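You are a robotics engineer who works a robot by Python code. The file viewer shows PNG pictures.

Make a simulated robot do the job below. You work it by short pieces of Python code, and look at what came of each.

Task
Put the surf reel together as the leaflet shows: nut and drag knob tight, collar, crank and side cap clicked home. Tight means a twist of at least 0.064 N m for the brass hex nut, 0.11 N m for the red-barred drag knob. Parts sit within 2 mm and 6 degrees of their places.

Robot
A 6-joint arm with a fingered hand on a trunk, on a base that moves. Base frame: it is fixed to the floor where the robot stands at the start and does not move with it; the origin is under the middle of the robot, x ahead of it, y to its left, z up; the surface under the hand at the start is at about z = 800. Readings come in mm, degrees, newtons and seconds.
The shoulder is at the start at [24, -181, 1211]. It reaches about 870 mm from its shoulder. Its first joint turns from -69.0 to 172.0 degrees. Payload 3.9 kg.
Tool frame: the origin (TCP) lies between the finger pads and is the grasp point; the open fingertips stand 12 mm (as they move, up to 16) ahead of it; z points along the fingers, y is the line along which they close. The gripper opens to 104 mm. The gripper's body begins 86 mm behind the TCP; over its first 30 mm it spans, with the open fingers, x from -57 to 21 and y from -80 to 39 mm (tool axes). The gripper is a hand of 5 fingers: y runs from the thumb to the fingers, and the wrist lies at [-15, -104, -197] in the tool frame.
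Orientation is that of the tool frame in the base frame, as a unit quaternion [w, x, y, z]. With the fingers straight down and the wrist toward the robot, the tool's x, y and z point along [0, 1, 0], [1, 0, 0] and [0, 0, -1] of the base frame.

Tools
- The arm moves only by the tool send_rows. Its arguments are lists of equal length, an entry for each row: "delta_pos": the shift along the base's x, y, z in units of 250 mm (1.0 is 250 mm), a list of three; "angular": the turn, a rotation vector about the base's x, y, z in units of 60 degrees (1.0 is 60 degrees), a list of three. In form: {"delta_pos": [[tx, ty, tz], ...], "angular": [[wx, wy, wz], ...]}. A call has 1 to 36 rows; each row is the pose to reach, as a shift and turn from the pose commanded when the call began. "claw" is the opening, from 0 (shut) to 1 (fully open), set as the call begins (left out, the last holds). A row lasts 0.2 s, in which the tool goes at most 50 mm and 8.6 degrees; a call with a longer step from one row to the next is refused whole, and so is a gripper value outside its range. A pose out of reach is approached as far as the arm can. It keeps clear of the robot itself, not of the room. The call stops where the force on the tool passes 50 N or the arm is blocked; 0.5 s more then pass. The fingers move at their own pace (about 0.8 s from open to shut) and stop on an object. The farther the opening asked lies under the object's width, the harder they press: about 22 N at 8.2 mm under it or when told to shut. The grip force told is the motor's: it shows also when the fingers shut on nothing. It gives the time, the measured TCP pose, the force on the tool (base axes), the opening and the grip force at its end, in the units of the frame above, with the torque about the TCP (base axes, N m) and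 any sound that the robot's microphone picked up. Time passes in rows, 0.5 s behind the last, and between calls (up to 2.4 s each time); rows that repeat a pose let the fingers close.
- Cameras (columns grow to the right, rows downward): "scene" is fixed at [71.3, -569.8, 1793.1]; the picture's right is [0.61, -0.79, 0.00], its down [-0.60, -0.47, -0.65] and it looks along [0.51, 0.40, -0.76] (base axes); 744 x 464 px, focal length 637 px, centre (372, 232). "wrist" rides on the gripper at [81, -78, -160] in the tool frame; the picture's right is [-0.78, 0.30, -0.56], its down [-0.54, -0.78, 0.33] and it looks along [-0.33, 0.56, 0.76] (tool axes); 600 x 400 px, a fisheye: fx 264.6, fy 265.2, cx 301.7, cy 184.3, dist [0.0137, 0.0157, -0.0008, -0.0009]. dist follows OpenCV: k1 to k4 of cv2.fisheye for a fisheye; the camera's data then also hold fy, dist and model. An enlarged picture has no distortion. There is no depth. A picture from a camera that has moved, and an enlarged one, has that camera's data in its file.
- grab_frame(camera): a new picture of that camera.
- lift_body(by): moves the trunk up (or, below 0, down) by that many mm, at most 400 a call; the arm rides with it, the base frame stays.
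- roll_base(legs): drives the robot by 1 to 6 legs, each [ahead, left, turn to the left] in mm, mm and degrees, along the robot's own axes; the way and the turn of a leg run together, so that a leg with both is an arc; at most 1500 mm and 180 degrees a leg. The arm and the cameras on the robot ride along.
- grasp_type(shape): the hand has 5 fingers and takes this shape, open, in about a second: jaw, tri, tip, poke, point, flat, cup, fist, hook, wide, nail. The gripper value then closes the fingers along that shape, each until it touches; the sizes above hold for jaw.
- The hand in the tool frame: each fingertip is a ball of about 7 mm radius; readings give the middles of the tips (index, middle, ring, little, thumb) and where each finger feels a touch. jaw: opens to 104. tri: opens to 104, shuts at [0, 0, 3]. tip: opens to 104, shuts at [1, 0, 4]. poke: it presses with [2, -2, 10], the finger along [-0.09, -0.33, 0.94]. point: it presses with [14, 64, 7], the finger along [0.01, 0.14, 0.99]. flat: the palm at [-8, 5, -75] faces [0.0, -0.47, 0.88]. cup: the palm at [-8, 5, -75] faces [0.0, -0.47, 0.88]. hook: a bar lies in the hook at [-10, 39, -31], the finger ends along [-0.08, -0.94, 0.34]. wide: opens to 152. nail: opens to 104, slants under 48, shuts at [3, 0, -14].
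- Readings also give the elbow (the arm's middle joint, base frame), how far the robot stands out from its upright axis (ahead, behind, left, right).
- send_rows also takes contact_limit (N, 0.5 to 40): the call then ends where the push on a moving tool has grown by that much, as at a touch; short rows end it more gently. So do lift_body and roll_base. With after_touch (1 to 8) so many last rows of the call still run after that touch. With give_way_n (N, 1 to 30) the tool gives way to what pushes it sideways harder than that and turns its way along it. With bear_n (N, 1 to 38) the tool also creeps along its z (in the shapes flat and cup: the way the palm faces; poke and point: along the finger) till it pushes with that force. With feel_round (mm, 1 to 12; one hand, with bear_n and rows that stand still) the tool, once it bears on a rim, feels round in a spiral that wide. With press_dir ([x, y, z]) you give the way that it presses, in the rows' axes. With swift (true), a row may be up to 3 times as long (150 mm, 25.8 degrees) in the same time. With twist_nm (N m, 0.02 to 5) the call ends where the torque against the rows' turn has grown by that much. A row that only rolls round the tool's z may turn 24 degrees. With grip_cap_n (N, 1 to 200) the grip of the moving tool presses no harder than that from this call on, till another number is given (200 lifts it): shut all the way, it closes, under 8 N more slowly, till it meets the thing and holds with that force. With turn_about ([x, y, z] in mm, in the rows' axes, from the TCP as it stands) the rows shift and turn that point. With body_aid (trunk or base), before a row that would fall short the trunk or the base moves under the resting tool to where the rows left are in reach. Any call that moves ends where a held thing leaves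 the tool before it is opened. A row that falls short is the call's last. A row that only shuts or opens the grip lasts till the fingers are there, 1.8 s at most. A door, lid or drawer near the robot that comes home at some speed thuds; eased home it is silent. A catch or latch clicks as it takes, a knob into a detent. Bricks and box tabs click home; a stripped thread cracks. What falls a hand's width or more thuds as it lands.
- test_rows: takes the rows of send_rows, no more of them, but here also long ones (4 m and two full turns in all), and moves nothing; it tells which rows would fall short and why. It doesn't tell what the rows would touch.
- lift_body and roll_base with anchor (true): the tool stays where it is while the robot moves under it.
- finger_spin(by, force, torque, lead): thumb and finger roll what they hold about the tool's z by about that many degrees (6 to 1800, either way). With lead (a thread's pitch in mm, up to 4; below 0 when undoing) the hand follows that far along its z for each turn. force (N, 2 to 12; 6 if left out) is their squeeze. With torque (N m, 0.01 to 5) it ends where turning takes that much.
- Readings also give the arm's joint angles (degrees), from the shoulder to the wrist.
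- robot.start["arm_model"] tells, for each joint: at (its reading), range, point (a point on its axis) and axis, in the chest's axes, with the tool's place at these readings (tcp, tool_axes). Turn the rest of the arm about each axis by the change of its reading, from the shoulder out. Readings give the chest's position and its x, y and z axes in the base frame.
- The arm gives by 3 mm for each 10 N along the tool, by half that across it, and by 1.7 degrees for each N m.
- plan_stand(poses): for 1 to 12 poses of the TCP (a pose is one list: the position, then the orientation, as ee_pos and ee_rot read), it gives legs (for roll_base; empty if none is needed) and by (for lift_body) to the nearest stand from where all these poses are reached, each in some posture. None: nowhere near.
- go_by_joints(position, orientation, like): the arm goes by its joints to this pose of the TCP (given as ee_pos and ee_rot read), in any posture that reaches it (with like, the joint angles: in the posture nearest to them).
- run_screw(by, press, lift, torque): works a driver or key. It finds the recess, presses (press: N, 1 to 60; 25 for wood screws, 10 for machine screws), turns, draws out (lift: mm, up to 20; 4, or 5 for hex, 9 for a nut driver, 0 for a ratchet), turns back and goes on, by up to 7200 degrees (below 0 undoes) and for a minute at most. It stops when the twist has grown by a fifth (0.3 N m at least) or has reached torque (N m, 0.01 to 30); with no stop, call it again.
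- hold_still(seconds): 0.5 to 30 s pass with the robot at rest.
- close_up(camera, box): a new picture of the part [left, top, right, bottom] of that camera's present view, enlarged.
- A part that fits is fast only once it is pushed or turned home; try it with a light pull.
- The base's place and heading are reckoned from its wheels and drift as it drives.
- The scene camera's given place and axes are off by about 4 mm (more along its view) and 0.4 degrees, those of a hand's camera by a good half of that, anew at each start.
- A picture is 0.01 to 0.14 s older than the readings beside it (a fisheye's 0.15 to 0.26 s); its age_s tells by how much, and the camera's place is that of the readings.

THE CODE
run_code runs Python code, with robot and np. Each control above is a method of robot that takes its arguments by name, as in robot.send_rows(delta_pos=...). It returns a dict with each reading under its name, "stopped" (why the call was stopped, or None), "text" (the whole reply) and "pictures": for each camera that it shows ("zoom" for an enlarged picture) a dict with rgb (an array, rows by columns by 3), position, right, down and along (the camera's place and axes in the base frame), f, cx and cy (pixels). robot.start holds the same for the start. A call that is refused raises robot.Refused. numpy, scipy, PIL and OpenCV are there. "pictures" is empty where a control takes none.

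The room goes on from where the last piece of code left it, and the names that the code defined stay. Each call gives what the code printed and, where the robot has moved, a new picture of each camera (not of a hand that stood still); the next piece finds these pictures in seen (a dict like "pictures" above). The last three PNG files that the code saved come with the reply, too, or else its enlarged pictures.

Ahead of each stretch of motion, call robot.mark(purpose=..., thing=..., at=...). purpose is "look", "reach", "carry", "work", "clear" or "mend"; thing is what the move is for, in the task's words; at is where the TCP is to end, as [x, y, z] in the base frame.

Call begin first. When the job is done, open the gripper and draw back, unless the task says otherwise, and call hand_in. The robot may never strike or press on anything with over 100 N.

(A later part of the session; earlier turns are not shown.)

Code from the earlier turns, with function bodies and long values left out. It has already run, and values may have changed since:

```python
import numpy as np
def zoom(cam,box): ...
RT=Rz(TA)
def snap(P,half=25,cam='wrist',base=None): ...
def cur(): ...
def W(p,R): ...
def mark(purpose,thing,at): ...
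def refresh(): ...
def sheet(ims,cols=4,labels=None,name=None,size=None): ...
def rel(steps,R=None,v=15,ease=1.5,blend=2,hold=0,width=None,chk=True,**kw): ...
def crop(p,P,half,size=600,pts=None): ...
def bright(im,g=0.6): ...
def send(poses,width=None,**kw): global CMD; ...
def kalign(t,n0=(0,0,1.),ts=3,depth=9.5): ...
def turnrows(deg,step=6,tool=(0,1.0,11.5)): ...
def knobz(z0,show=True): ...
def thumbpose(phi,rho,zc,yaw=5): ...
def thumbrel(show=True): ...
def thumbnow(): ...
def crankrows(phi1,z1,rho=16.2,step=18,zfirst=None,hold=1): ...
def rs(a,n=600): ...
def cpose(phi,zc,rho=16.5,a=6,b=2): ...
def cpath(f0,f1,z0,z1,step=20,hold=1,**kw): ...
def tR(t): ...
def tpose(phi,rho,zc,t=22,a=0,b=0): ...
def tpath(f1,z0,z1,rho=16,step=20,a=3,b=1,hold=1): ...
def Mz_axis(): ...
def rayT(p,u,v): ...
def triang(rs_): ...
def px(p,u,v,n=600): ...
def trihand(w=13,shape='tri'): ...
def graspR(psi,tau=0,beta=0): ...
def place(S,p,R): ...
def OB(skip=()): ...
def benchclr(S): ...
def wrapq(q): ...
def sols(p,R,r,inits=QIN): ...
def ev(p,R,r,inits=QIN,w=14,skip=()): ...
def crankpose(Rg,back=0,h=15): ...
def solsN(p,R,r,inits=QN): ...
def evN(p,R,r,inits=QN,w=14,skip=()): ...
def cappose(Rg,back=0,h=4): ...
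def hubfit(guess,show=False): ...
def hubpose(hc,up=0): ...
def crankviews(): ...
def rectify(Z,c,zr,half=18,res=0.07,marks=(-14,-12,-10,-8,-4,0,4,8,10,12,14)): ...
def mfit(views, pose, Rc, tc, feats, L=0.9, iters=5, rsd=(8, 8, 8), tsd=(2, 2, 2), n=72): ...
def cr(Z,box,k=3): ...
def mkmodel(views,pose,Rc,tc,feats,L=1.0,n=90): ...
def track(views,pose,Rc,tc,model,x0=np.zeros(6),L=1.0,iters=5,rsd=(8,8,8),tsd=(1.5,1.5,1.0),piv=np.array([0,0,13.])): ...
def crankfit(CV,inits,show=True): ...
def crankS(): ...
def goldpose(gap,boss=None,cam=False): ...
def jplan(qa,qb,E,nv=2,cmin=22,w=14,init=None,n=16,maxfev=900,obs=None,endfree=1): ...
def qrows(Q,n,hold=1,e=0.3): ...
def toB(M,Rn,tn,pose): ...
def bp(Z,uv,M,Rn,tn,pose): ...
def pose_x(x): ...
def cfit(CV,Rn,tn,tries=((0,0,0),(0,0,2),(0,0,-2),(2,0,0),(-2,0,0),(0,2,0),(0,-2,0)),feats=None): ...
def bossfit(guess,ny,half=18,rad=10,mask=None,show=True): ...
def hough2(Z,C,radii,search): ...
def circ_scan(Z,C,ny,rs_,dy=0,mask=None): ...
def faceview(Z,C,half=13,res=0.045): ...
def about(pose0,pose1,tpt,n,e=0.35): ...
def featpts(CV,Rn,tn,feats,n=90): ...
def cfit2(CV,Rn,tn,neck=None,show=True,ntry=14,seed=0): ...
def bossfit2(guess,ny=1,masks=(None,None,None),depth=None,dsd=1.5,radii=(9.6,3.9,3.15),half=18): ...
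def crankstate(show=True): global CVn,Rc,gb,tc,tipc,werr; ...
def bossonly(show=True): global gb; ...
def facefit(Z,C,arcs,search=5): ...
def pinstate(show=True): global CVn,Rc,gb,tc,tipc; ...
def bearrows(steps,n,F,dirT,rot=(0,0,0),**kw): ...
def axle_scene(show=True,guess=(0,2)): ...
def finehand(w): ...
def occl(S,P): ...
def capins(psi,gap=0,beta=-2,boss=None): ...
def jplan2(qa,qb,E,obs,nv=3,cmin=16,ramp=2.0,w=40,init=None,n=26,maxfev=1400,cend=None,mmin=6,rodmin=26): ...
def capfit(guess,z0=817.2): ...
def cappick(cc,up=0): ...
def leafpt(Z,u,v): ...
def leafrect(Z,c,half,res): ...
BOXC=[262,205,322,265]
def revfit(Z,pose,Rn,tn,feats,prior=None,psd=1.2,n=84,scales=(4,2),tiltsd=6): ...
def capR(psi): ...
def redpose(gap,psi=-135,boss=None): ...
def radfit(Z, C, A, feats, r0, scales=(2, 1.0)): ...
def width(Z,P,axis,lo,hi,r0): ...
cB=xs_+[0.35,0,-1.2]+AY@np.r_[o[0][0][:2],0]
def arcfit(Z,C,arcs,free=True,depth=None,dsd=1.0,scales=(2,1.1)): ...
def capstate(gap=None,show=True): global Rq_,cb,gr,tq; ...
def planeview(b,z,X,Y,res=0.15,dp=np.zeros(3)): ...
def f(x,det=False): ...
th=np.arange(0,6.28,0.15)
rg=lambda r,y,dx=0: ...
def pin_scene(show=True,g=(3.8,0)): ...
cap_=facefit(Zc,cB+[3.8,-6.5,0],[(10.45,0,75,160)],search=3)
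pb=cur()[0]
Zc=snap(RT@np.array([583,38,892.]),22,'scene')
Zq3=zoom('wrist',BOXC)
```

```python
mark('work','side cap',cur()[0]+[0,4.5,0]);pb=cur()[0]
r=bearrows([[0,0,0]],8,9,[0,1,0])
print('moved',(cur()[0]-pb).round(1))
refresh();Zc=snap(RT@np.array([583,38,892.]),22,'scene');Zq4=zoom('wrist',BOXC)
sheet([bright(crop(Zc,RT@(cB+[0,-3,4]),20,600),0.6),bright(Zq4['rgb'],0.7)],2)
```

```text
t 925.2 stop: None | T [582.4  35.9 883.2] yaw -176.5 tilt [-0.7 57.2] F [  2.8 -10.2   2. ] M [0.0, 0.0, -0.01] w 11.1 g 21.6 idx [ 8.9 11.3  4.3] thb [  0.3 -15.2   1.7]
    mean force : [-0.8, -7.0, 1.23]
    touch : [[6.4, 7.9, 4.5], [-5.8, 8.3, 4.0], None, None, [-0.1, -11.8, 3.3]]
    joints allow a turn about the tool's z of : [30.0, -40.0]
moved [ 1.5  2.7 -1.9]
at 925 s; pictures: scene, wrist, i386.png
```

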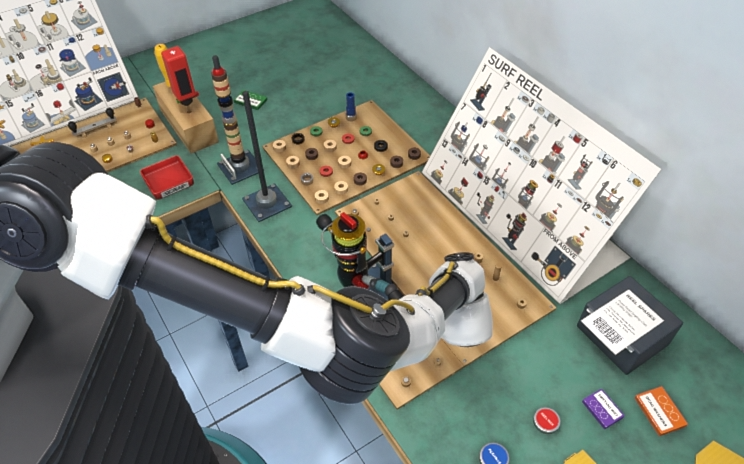

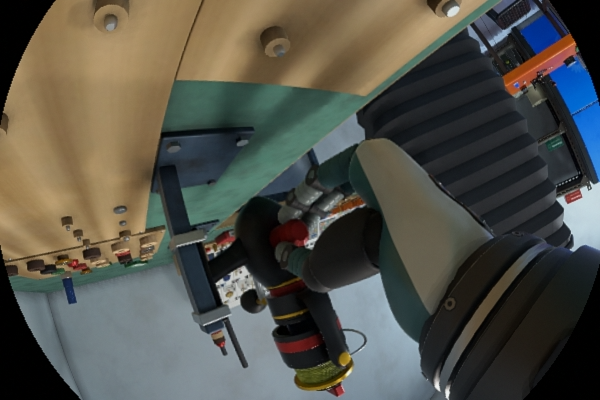

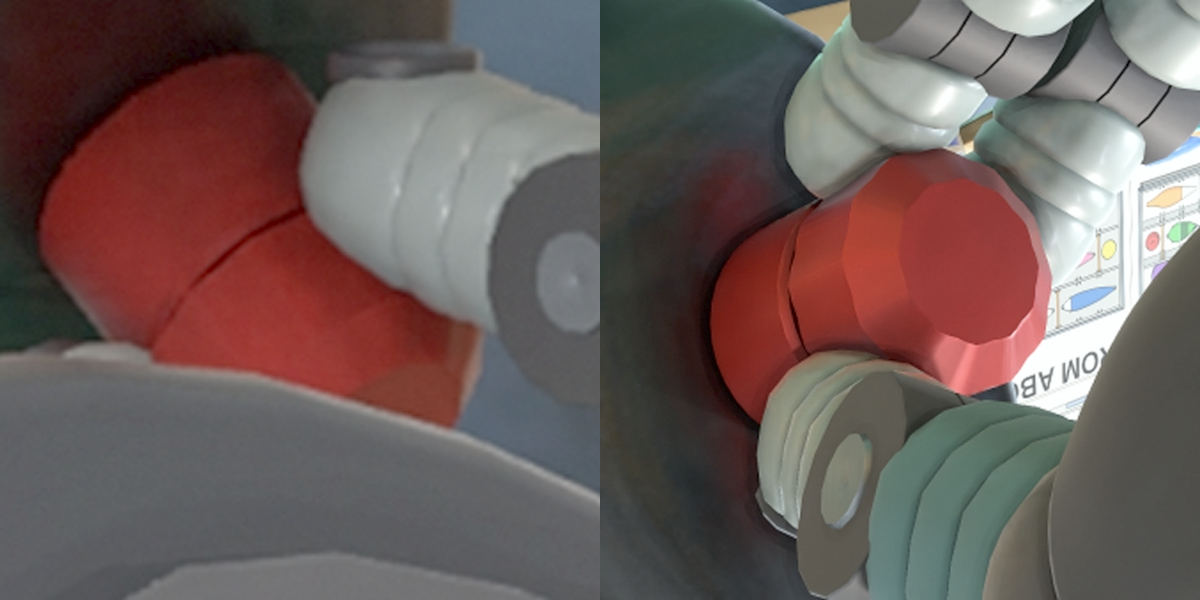

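```python
pb=cur()[0]
r=bearrows([[0,0,0]],6,15,[0,1,0])
print('moved',(cur()[0]-pb).round(1))
refresh();Zc=snap(RT@np.array([583,38,892.]),22,'scene');Zq5=zoom('wrist',BOXC)
sheet([bright(crop(Zc,RT@(cB+[0,-3,4]),20,600),0.6),bright(Zq5['rgb'],0.7)],2)
```

```text
t 926.6 stop: None | T [582.3  36.3 884.8] yaw -176.5 tilt [-0.6 57.2] F [  1.9 -15.2   4. ] M [0.05, 0.01, 0.02] w 10.7 g 22.6 idx [8.6 9.4 4.7] thb [  0.3 -15.2   1.7]
    mean force : [-2.04, -12.66, 3.34]
    touch : [[6.8, 6.8, 2.7], [-5.8, 8.8, 3.5], None, None, [0.0, -10.6, 3.5]]
    joints allow a turn about the tool's z of : [30.0, -40.0]
    heard : snap
moved [ 1.6 -0.4  0.1]
at 927 s; pictures: scene, wrist, i387.png
```

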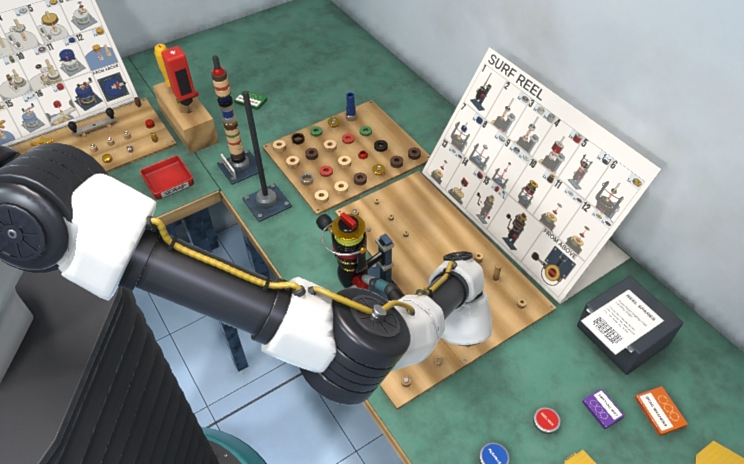

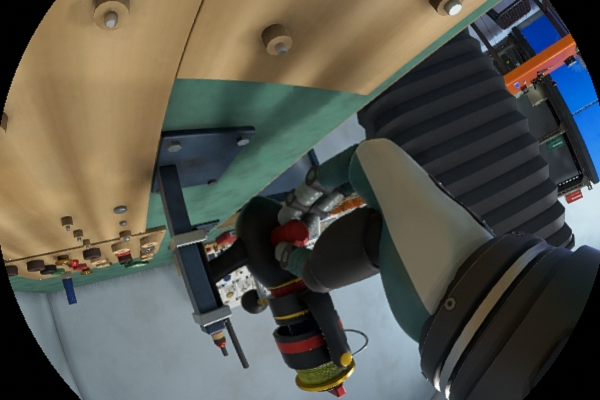

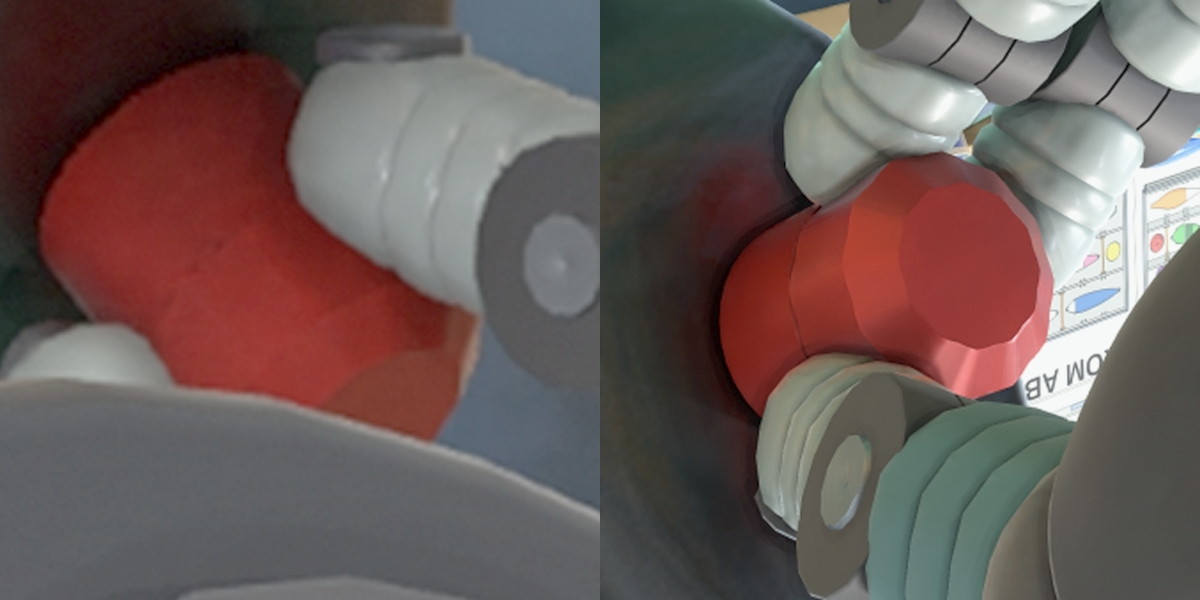

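```python
pb=cur()[0]
r=bearrows([[0,0,0]],8,4,[0,-1,0])
print('moved',(cur()[0]-pb).round(1))
refresh();Zc=snap(RT@np.array([583,38,892.]),22,'scene');Zq6=zoom('wrist',BOXC)
sheet([bright(crop(Zc,RT@(cB+[0,-3,4]),20,600),0.6),bright(Zq6['rgb'],0.7)],2)
```

```text
t 928.5 stop: None | T [581.   22.1 884.2] yaw -176.9 tilt [-0.6 57.2] F [ 0.1 -0.5  0. ] M [0.0, 0.0, 0.02] w 10.0 g 22.5 idx [ 9.3 11.4  4.1] thb [  0.3 -15.2   1.7]
    mean force : [0.02, -1.8, 0.17]
    touch : [[6.7, 8.2, 4.1], [-6.2, 7.9, 3.8], None, None, [-0.2, -10.8, 3.2]]
    joints allow a turn about the tool's z of : [20.0, -40.0]
    heard : pop
moved [  1.  -16.7   0.1]
at 929 s; pictures: scene, wrist, i388.png
```

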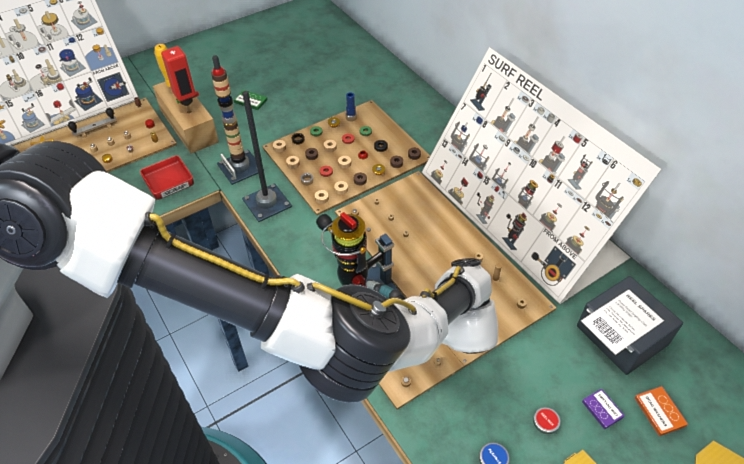

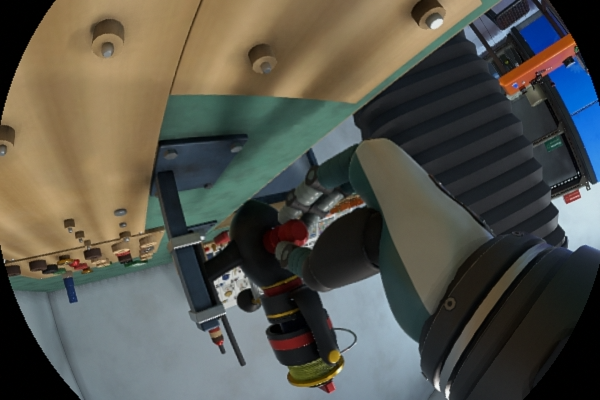

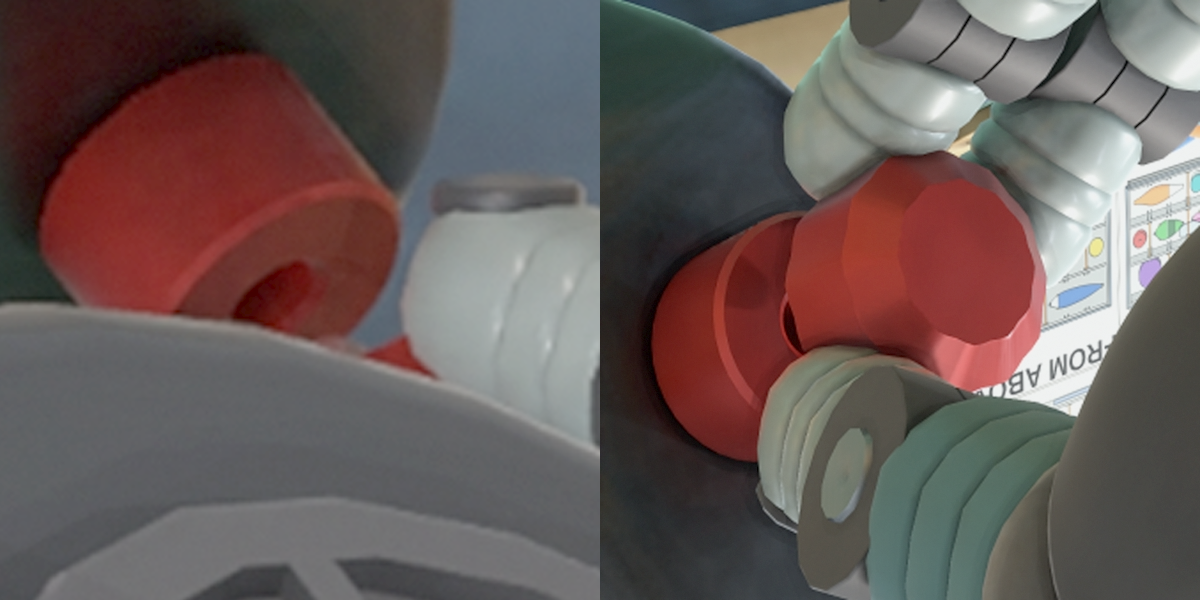

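```python
print(r['text'][-300:])
capstate(gap=15,show=False)
pn=facefit(Zc,cB+[0,-7.5,0],[(2.2,0,30,140)],search=2.5);print('pin by scene at 7.5',(pn-cB).round(2))
sheet([arcfit.im,revfit.im,bright(crop(Zc,RT@(cB+[0,-6,2]),14,600,np.vstack([rg(2.8,-8.5),rg(10.45,-15)])),0.6)],3)
```

```text
about the tool's z of: [20.0, -40.0]
trunk travel left (down, up): [-457.0, 0.0]
robot x, y, heading: [89.1, 75.0, 33.1]
stands out: [284.0, 307.0, 284.0, 683.0]
chest position: [67.0, 56.5, 1353.7]
chest axes: [[0.8407, 0.5416, 0.0007], [-0.5416, 0.8407, 0.0044], [0.0018, -0.0041, 1.0]]
heard: pop
gap 15.0 boss-cap [-1.21 15.   -0.52] tool [ 0.2  -3.12  7.36] axis [-0.021 -1.     0.013] ray [-0.63  1.   -0.04]
pin by scene at 7.5 [ 3.1  -7.5  -2.95]
at 929 s; pictures: i389.png
```

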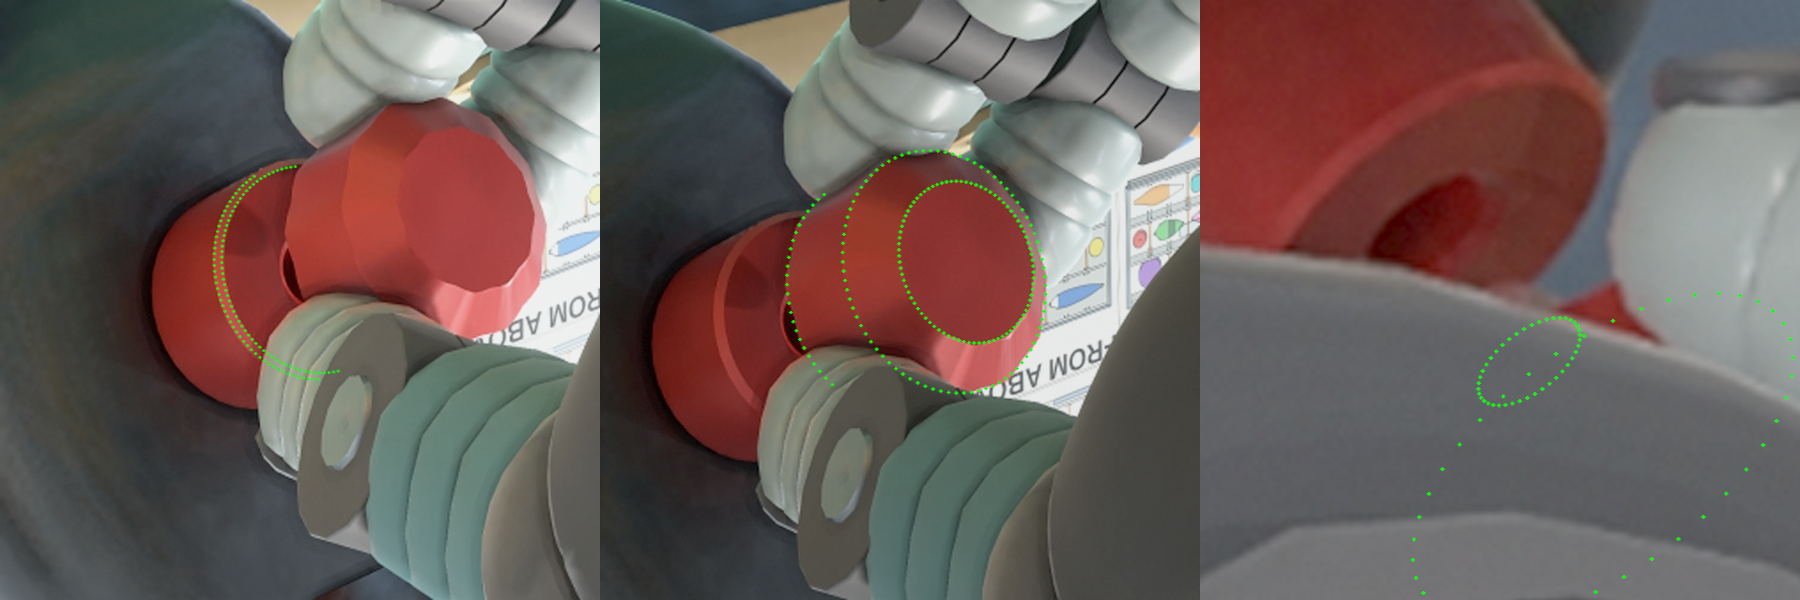

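```python
refresh();mark('work','side cap',cur()[0]+[0,14,0]);pb=cur()[0]
r=rel([[-0.4,5,-0.4],[-0.4,15,-0.4]],v=2.5,hold=1,blend=0.5,contact_limit=3.5)
print('moved',(cur()[0]-pb).round(1))
def capviews():
    refresh();Zc=snap(RT@np.array([583,38,892.]),22,'scene');Zq=zoom('wrist',BOXC)
    sheet([bright(crop(Zc,RT@(cB+[0,-3,4]),20,600),0.6),bright(Zq['rgb'],0.7)],2);return Zc,Zq
_=capviews()
```

```text
t 930.2 stop: stopped in row 6: the force on the tool changed by as much as was asked; the commanded pose now lies on the row's line, as far along as the tool got | T [581.7  28.  883.6] yaw -176.8 tilt [-0.7 57.2] F [ 1.  -2.2  0.3] M [0.04, 0.01, 0.01] w 10.3 g 22.1 idx [ 9.3 11.4  4.1] thb [ -0.2 -14.    2. ]
    touch : [[7.0, 7.8, 3.9], [-5.1, 7.8, 3.9], None, None, [-0.3, -9.7, 1.8]]
    joints allow a turn about the tool's z of : [30.0, -40.0]
    stopped in row 6 : the force on the tool changed by as much as was asked; the commanded pose now lies on the row's line, as far along as the tool got
moved [ 0.6  3.7 -0.7]
at 930 s; pictures: scene, wrist, i390.png
```

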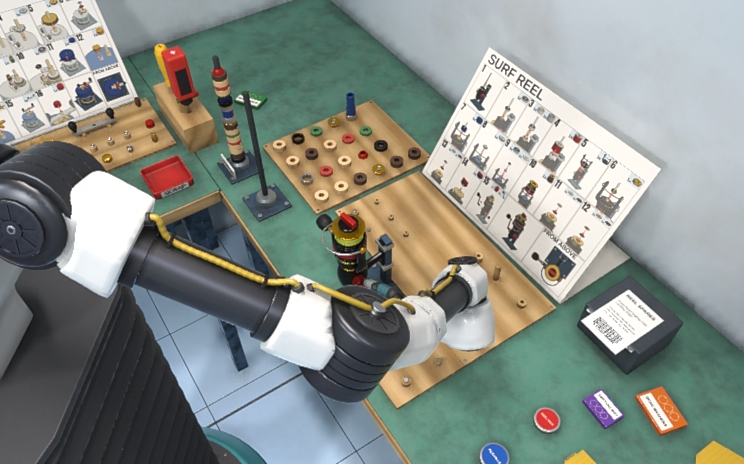

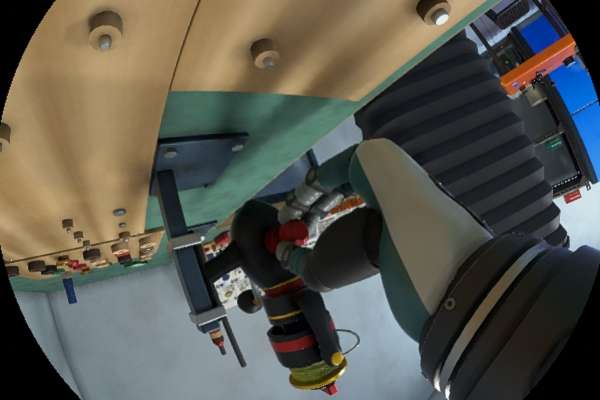

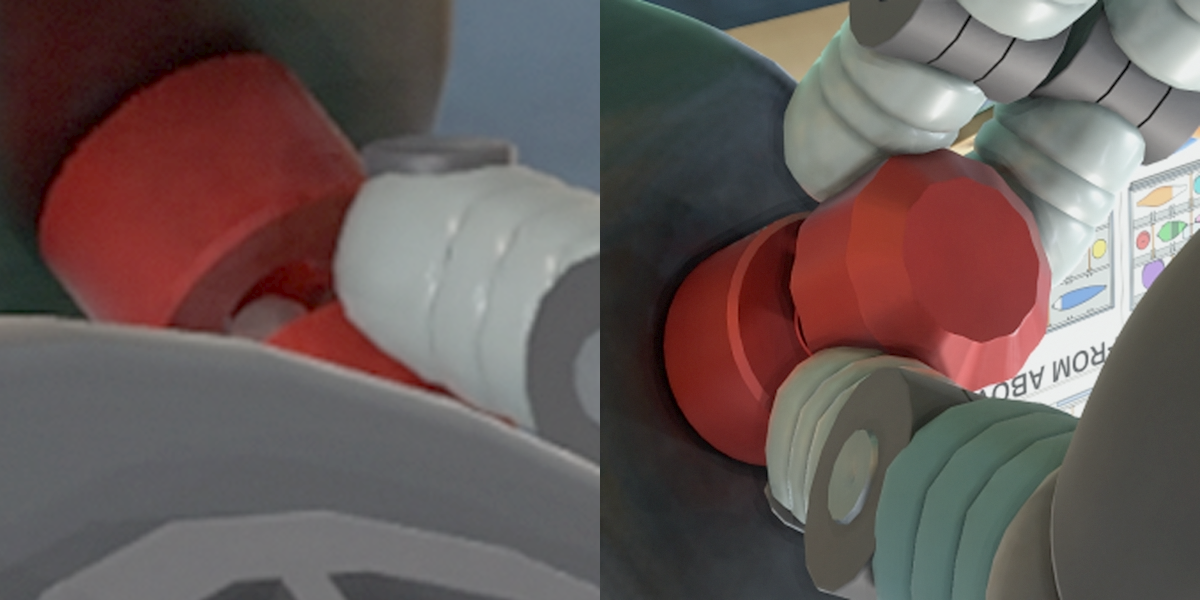

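```python
Zc=_[0];capstate(gap=7.6,show=False)
pn=facefit(Zc,cB+[-1.5,-0.3,-2],[(2.8,0,40,150)],search=2);print('pin-boss by scene',(pn-cB).round(2),'(earlier, at offset 3.7,-0.2, this gave 3.66,-1.25)')
sheet([faceview(Zc,cB),arcfit.im],2)
```

```text
gap 7.6 boss-cap [2.4  7.6  0.46] tool [-0.22 -2.85  7.19] axis [-0.016 -1.    -0.003] ray [-0.64  1.   -0.04]
pin-boss by scene [-1.8  -0.3  -0.93] (earlier, at offset 3.7,-0.2, this gave 3.66,-1.25)
at 930 s; pictures: i391.png
```

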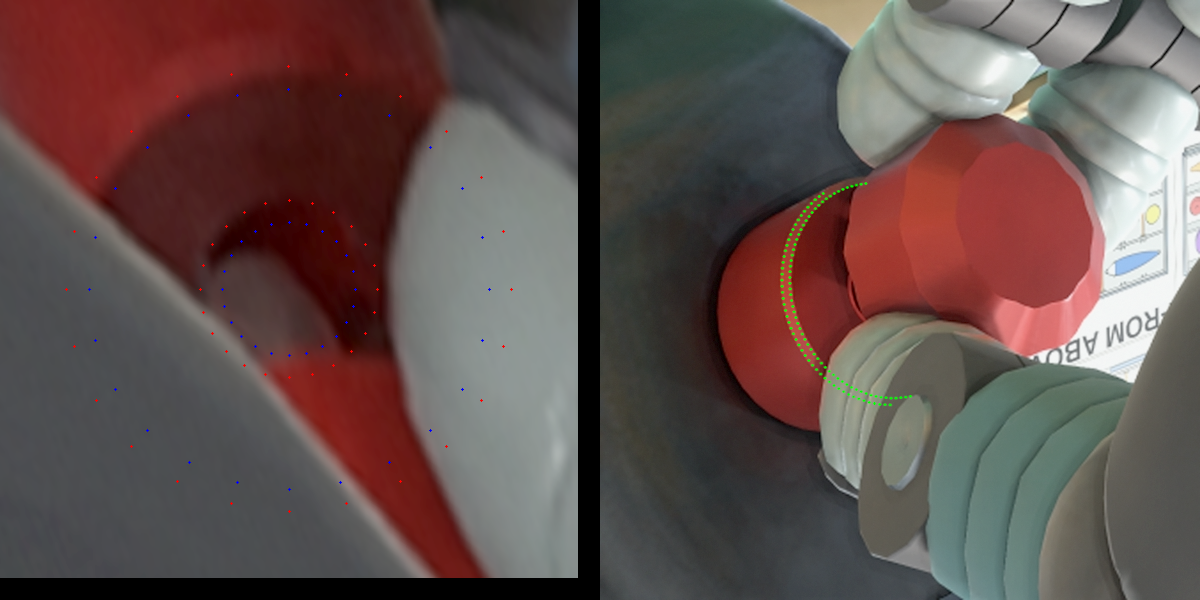

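```python
pb=cur()[0]
r=bearrows([[0.6,0,0.1],[1.2,0,0.2],[1.8,0,0.3]],11,3,[0,1,0])
print('moved',(cur()[0]-pb).round(1));_=capviews()
```

```text
t 932.6 stop: None | T [583.9  35.1 884.2] yaw -176.8 tilt [-0.7 57.2] F [-0.2 -1.3 -0.9] M [-0.01, -0.02, 0.02] w 10.3 g 22.1 idx [ 9.3 11.4  4.1] thb [ -0.2 -14.    2. ]
    mean force : [-0.82, -1.02, -0.47]
    touch : [[6.3, 8.0, 2.9], [-6.5, 7.9, 3.5], None, None, [0.0, -10.3, 2.1]]
    joints allow a turn about the tool's z of : [30.0, -40.0]
moved [ 4.6  5.7 -0.5]
at 933 s; pictures: scene, wrist, i392.png
```

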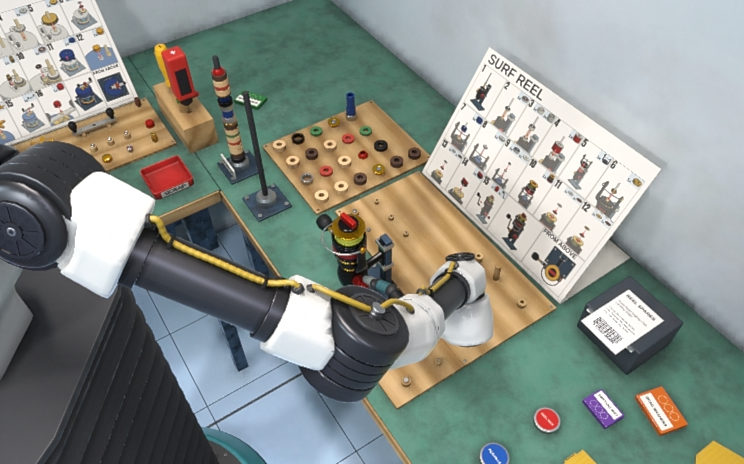

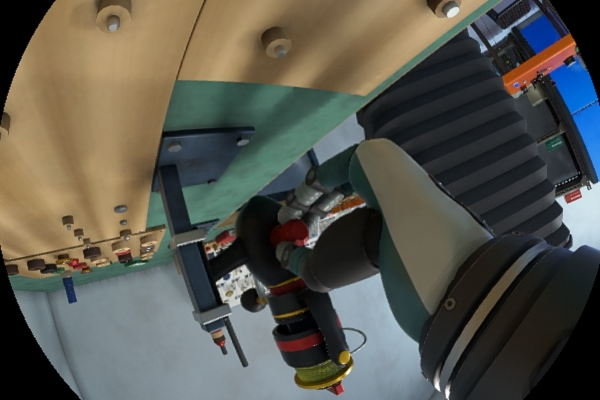

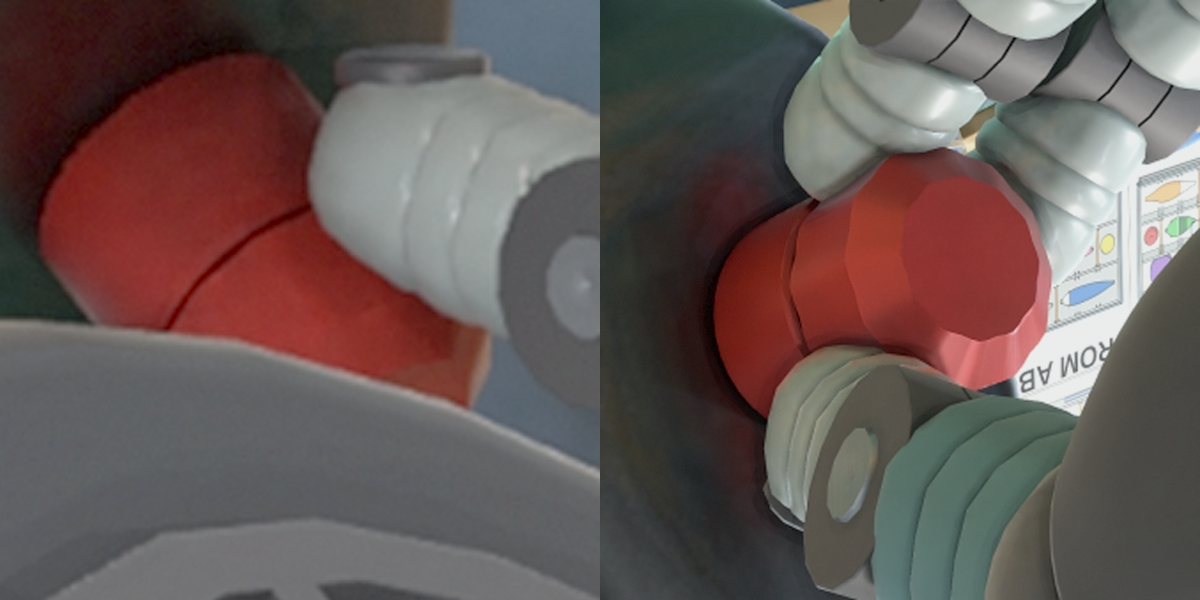

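```python
pb=cur()[0]
r=bearrows([[0,0,0]],8,17,[0,1,0])
print('moved',(cur()[0]-pb).round(1));_=capviews()
```

```text
t 934.4 stop: None | T [583.6  38.7 883.8] yaw -176.3 tilt [-0.7 57.2] F [ -0.1 -17.2   2.7] M [-0.04, 0.01, 0.02] w 11.4 g 21.4 idx [8.7 9.9 3.4] thb [ -1.1 -14.1   2.2]
    mean force : [-4.55, -12.88, 1.97]
    touch : [[5.8, 6.5, 3.5], [-6.8, 7.5, 3.4], None, None, [-1.0, -11.4, 2.4]]
    joints allow a turn about the tool's z of : [30.0, -40.0]
    heard : snap
moved [ 1.3  2.  -0.4]
at 934 s; pictures: scene, wrist, i393.png
```

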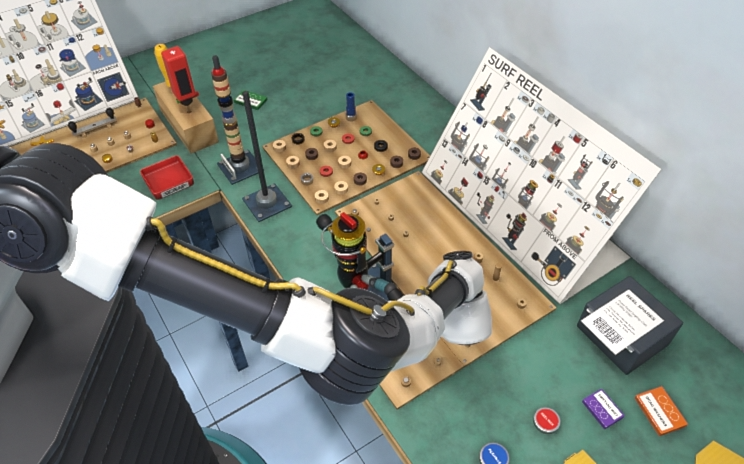

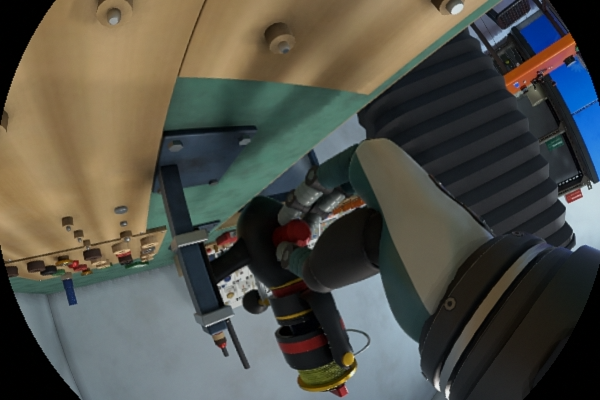

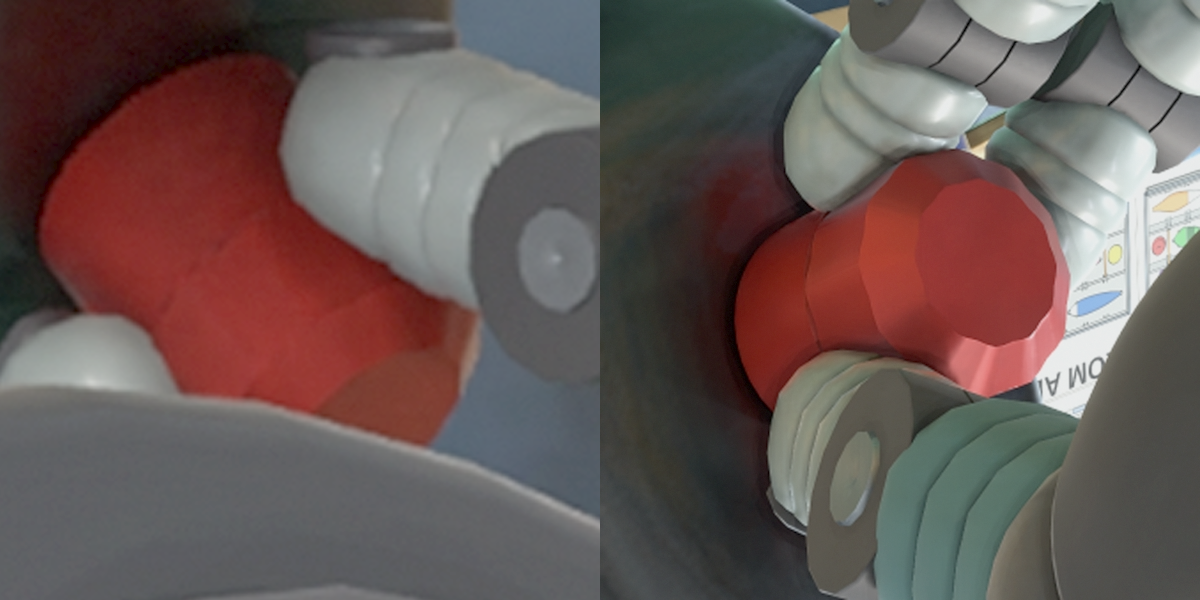

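```python
p,R=cur()
ps=[W(p+[0,-y,0],R) for y in (1,2,3,4,4.8,4.8,4.8)]
r=send(ps)
```

```text
t 935.9 stop: None | T [583.5  37.  884. ] yaw -176.5 tilt [-0.7 57.2] F [ 0.3 -8.9 -0.8] M [-0.03, -0.04, 0.02] w 11.3 g 22.6 idx [8.7 9.9 3.4] thb [ -1.1 -14.1   2.2]
    mean force : [-2.93, -9.04, -0.88]
    touch : [[6.8, 6.6, 3.2], [-6.4, 7.8, 2.5], None, None, [-0.6, -10.3, 1.7]]
    joints allow a turn about the tool's z of : [30.0, -40.0]
    meas-CMD [ 1.9 13.8  0.4] meas-target [0.9 1.2 1.1]
at 936 s; pictures: scene, wrist
```

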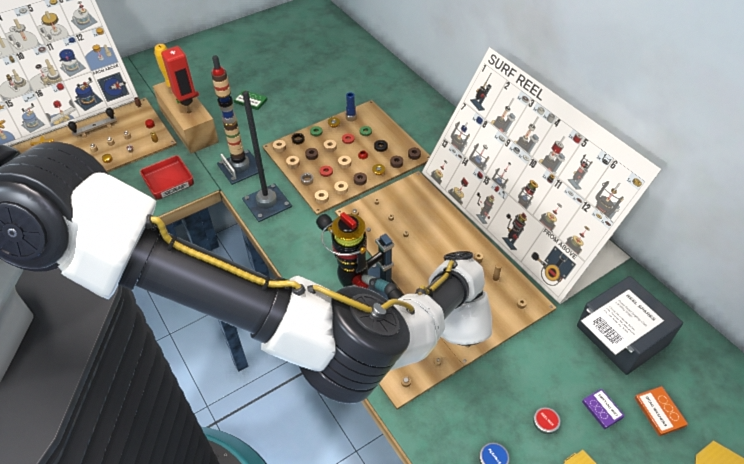

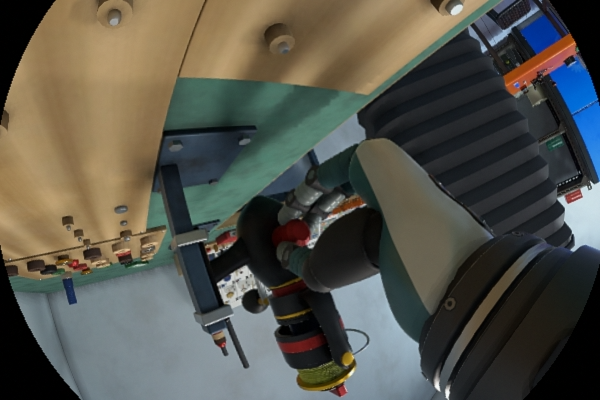

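```python
p,R=cur()
ps=[W(p+[0,-y,0],R) for y in (1,2,3,4,5,6,6,6)]
r=send(ps);_=capviews()
```

```text
t 937.7 stop: None | T [585.   36.  884.6] yaw -176.7 tilt [-0.6 57.2] F [-0.4  0.4 -2.8] M [-0.04, -0.02, 0.03] w 10.4 g 21.9 idx [8.7 9.7 4.2] thb [  1.  -14.5   2.5]
    mean force : [-0.41, 0.14, -3.86]
    touch : [[6.2, 8.7, 3.9], [-5.6, 9.3, 3.6], None, None, [0.3, -10.0, 3.2]]
    joints allow a turn about the tool's z of : [30.0, -40.0]
    meas-CMD [ 3.4 18.8  1. ] meas-target [1.5 5.  0.6]
at 938 s; pictures: scene, wrist, i394.png
```

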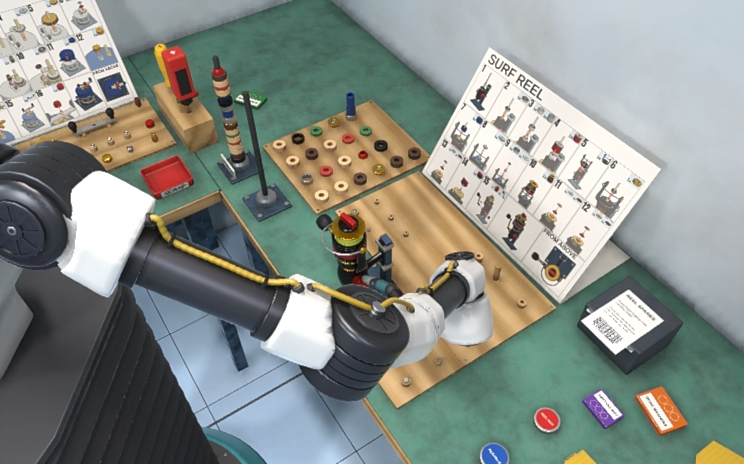

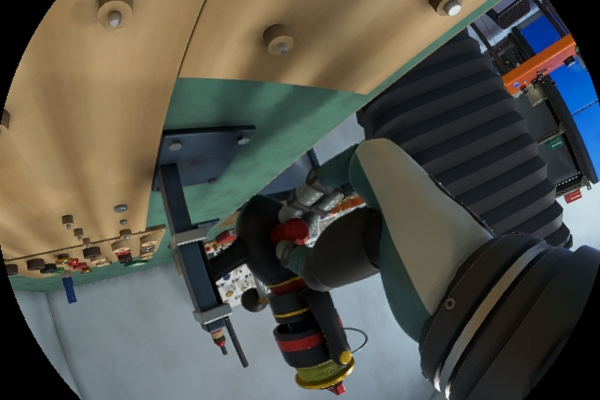

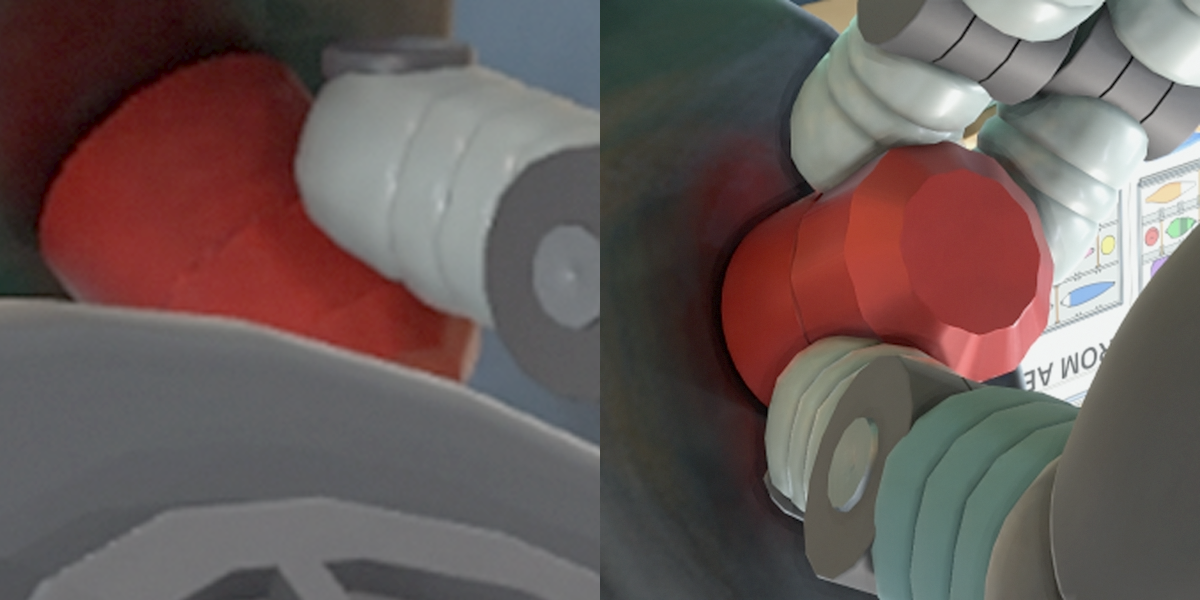

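```python
p,R=cur()
ps=[W(p+[0,-y,-0.45*y],R) for y in (0.8,1.5,2.1,2.1,2.1)]
r=send(ps);_=capviews()
```

```text
t 938.8 stop: None | T [585.   35.8 884.1] yaw -176.9 tilt [-0.6 57.2] F [-1.2  3.6 -0.5] M [-0.02, -0.02, -0.02] w 10.1 g 22.2 idx [8.7 9.7 4.2] thb [  1.  -14.5   2.5]
    mean force : [-0.43, 3.37, -0.15]
    touch : [[5.7, 8.0, 3.8], [-5.4, 9.3, 4.3], None, None, [0.1, -9.9, 2.8]]
    joints allow a turn about the tool's z of : [30.0, -40.0]
    meas-CMD [ 3.3 20.7  1.4] meas-target [ 2.2  0.  -1.1]
at 939 s; pictures: scene, wrist, i395.png
```

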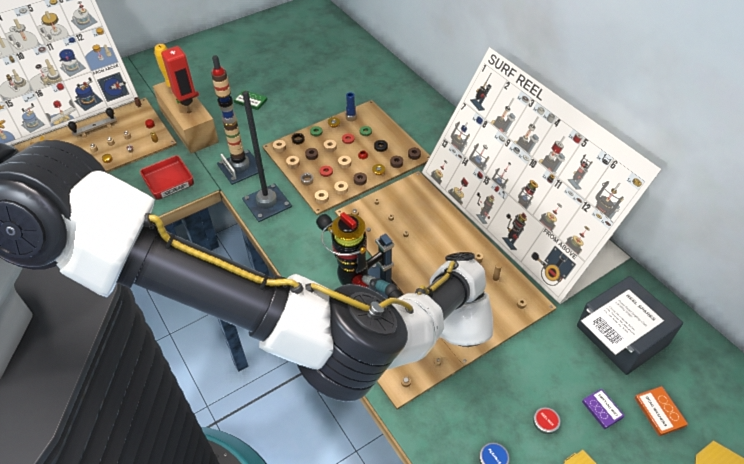

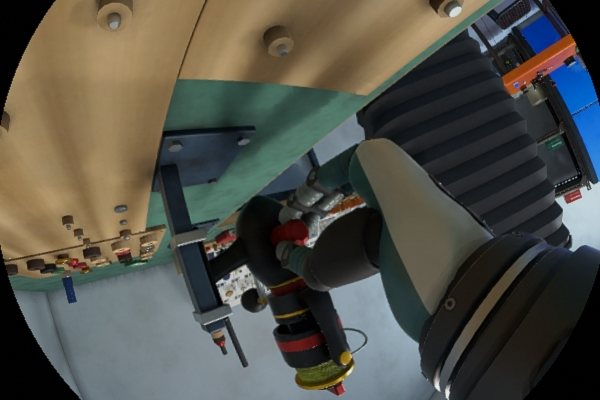

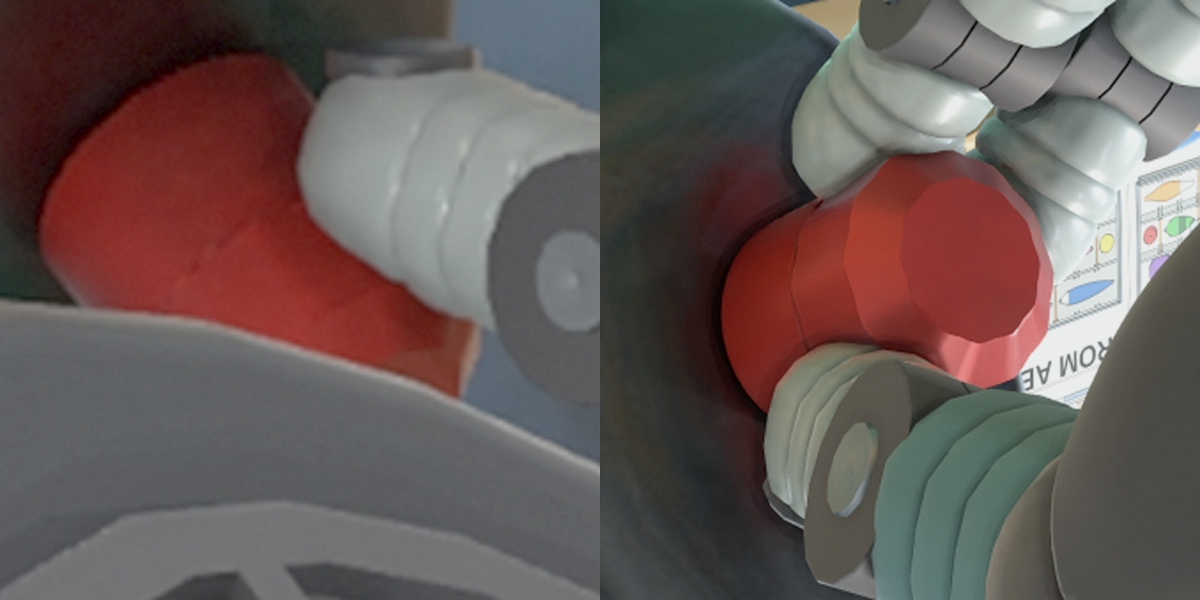

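```python
p,R=cur()
ps=[W(p+[0,-y,0],R) for y in (0.6,1.2,1.2,1.2)]
r=send(ps);_=capviews()
```

```text
t 939.7 stop: None | T [584.   35.7 884.6] yaw -176.9 tilt [-0.6 57.2] F [-1.   5.1  0.4] M [-0.04, 0.0, 0.0] w 10.1 g 22.0 idx [8.7 9.7 4.2] thb [  1.  -14.5   2.5]
    mean force : [0.41, 4.62, 0.22]
    touch : [[6.1, 8.3, 4.5], [-5.7, 9.5, 4.6], None, None, [0.4, -9.7, 3.1]]
    joints allow a turn about the tool's z of : [30.0, -40.0]
    meas-CMD [ 2.3 21.8  1.9] meas-target [ 2.8 -0.2  0.2]
at 940 s; pictures: scene, wrist, i396.png
```

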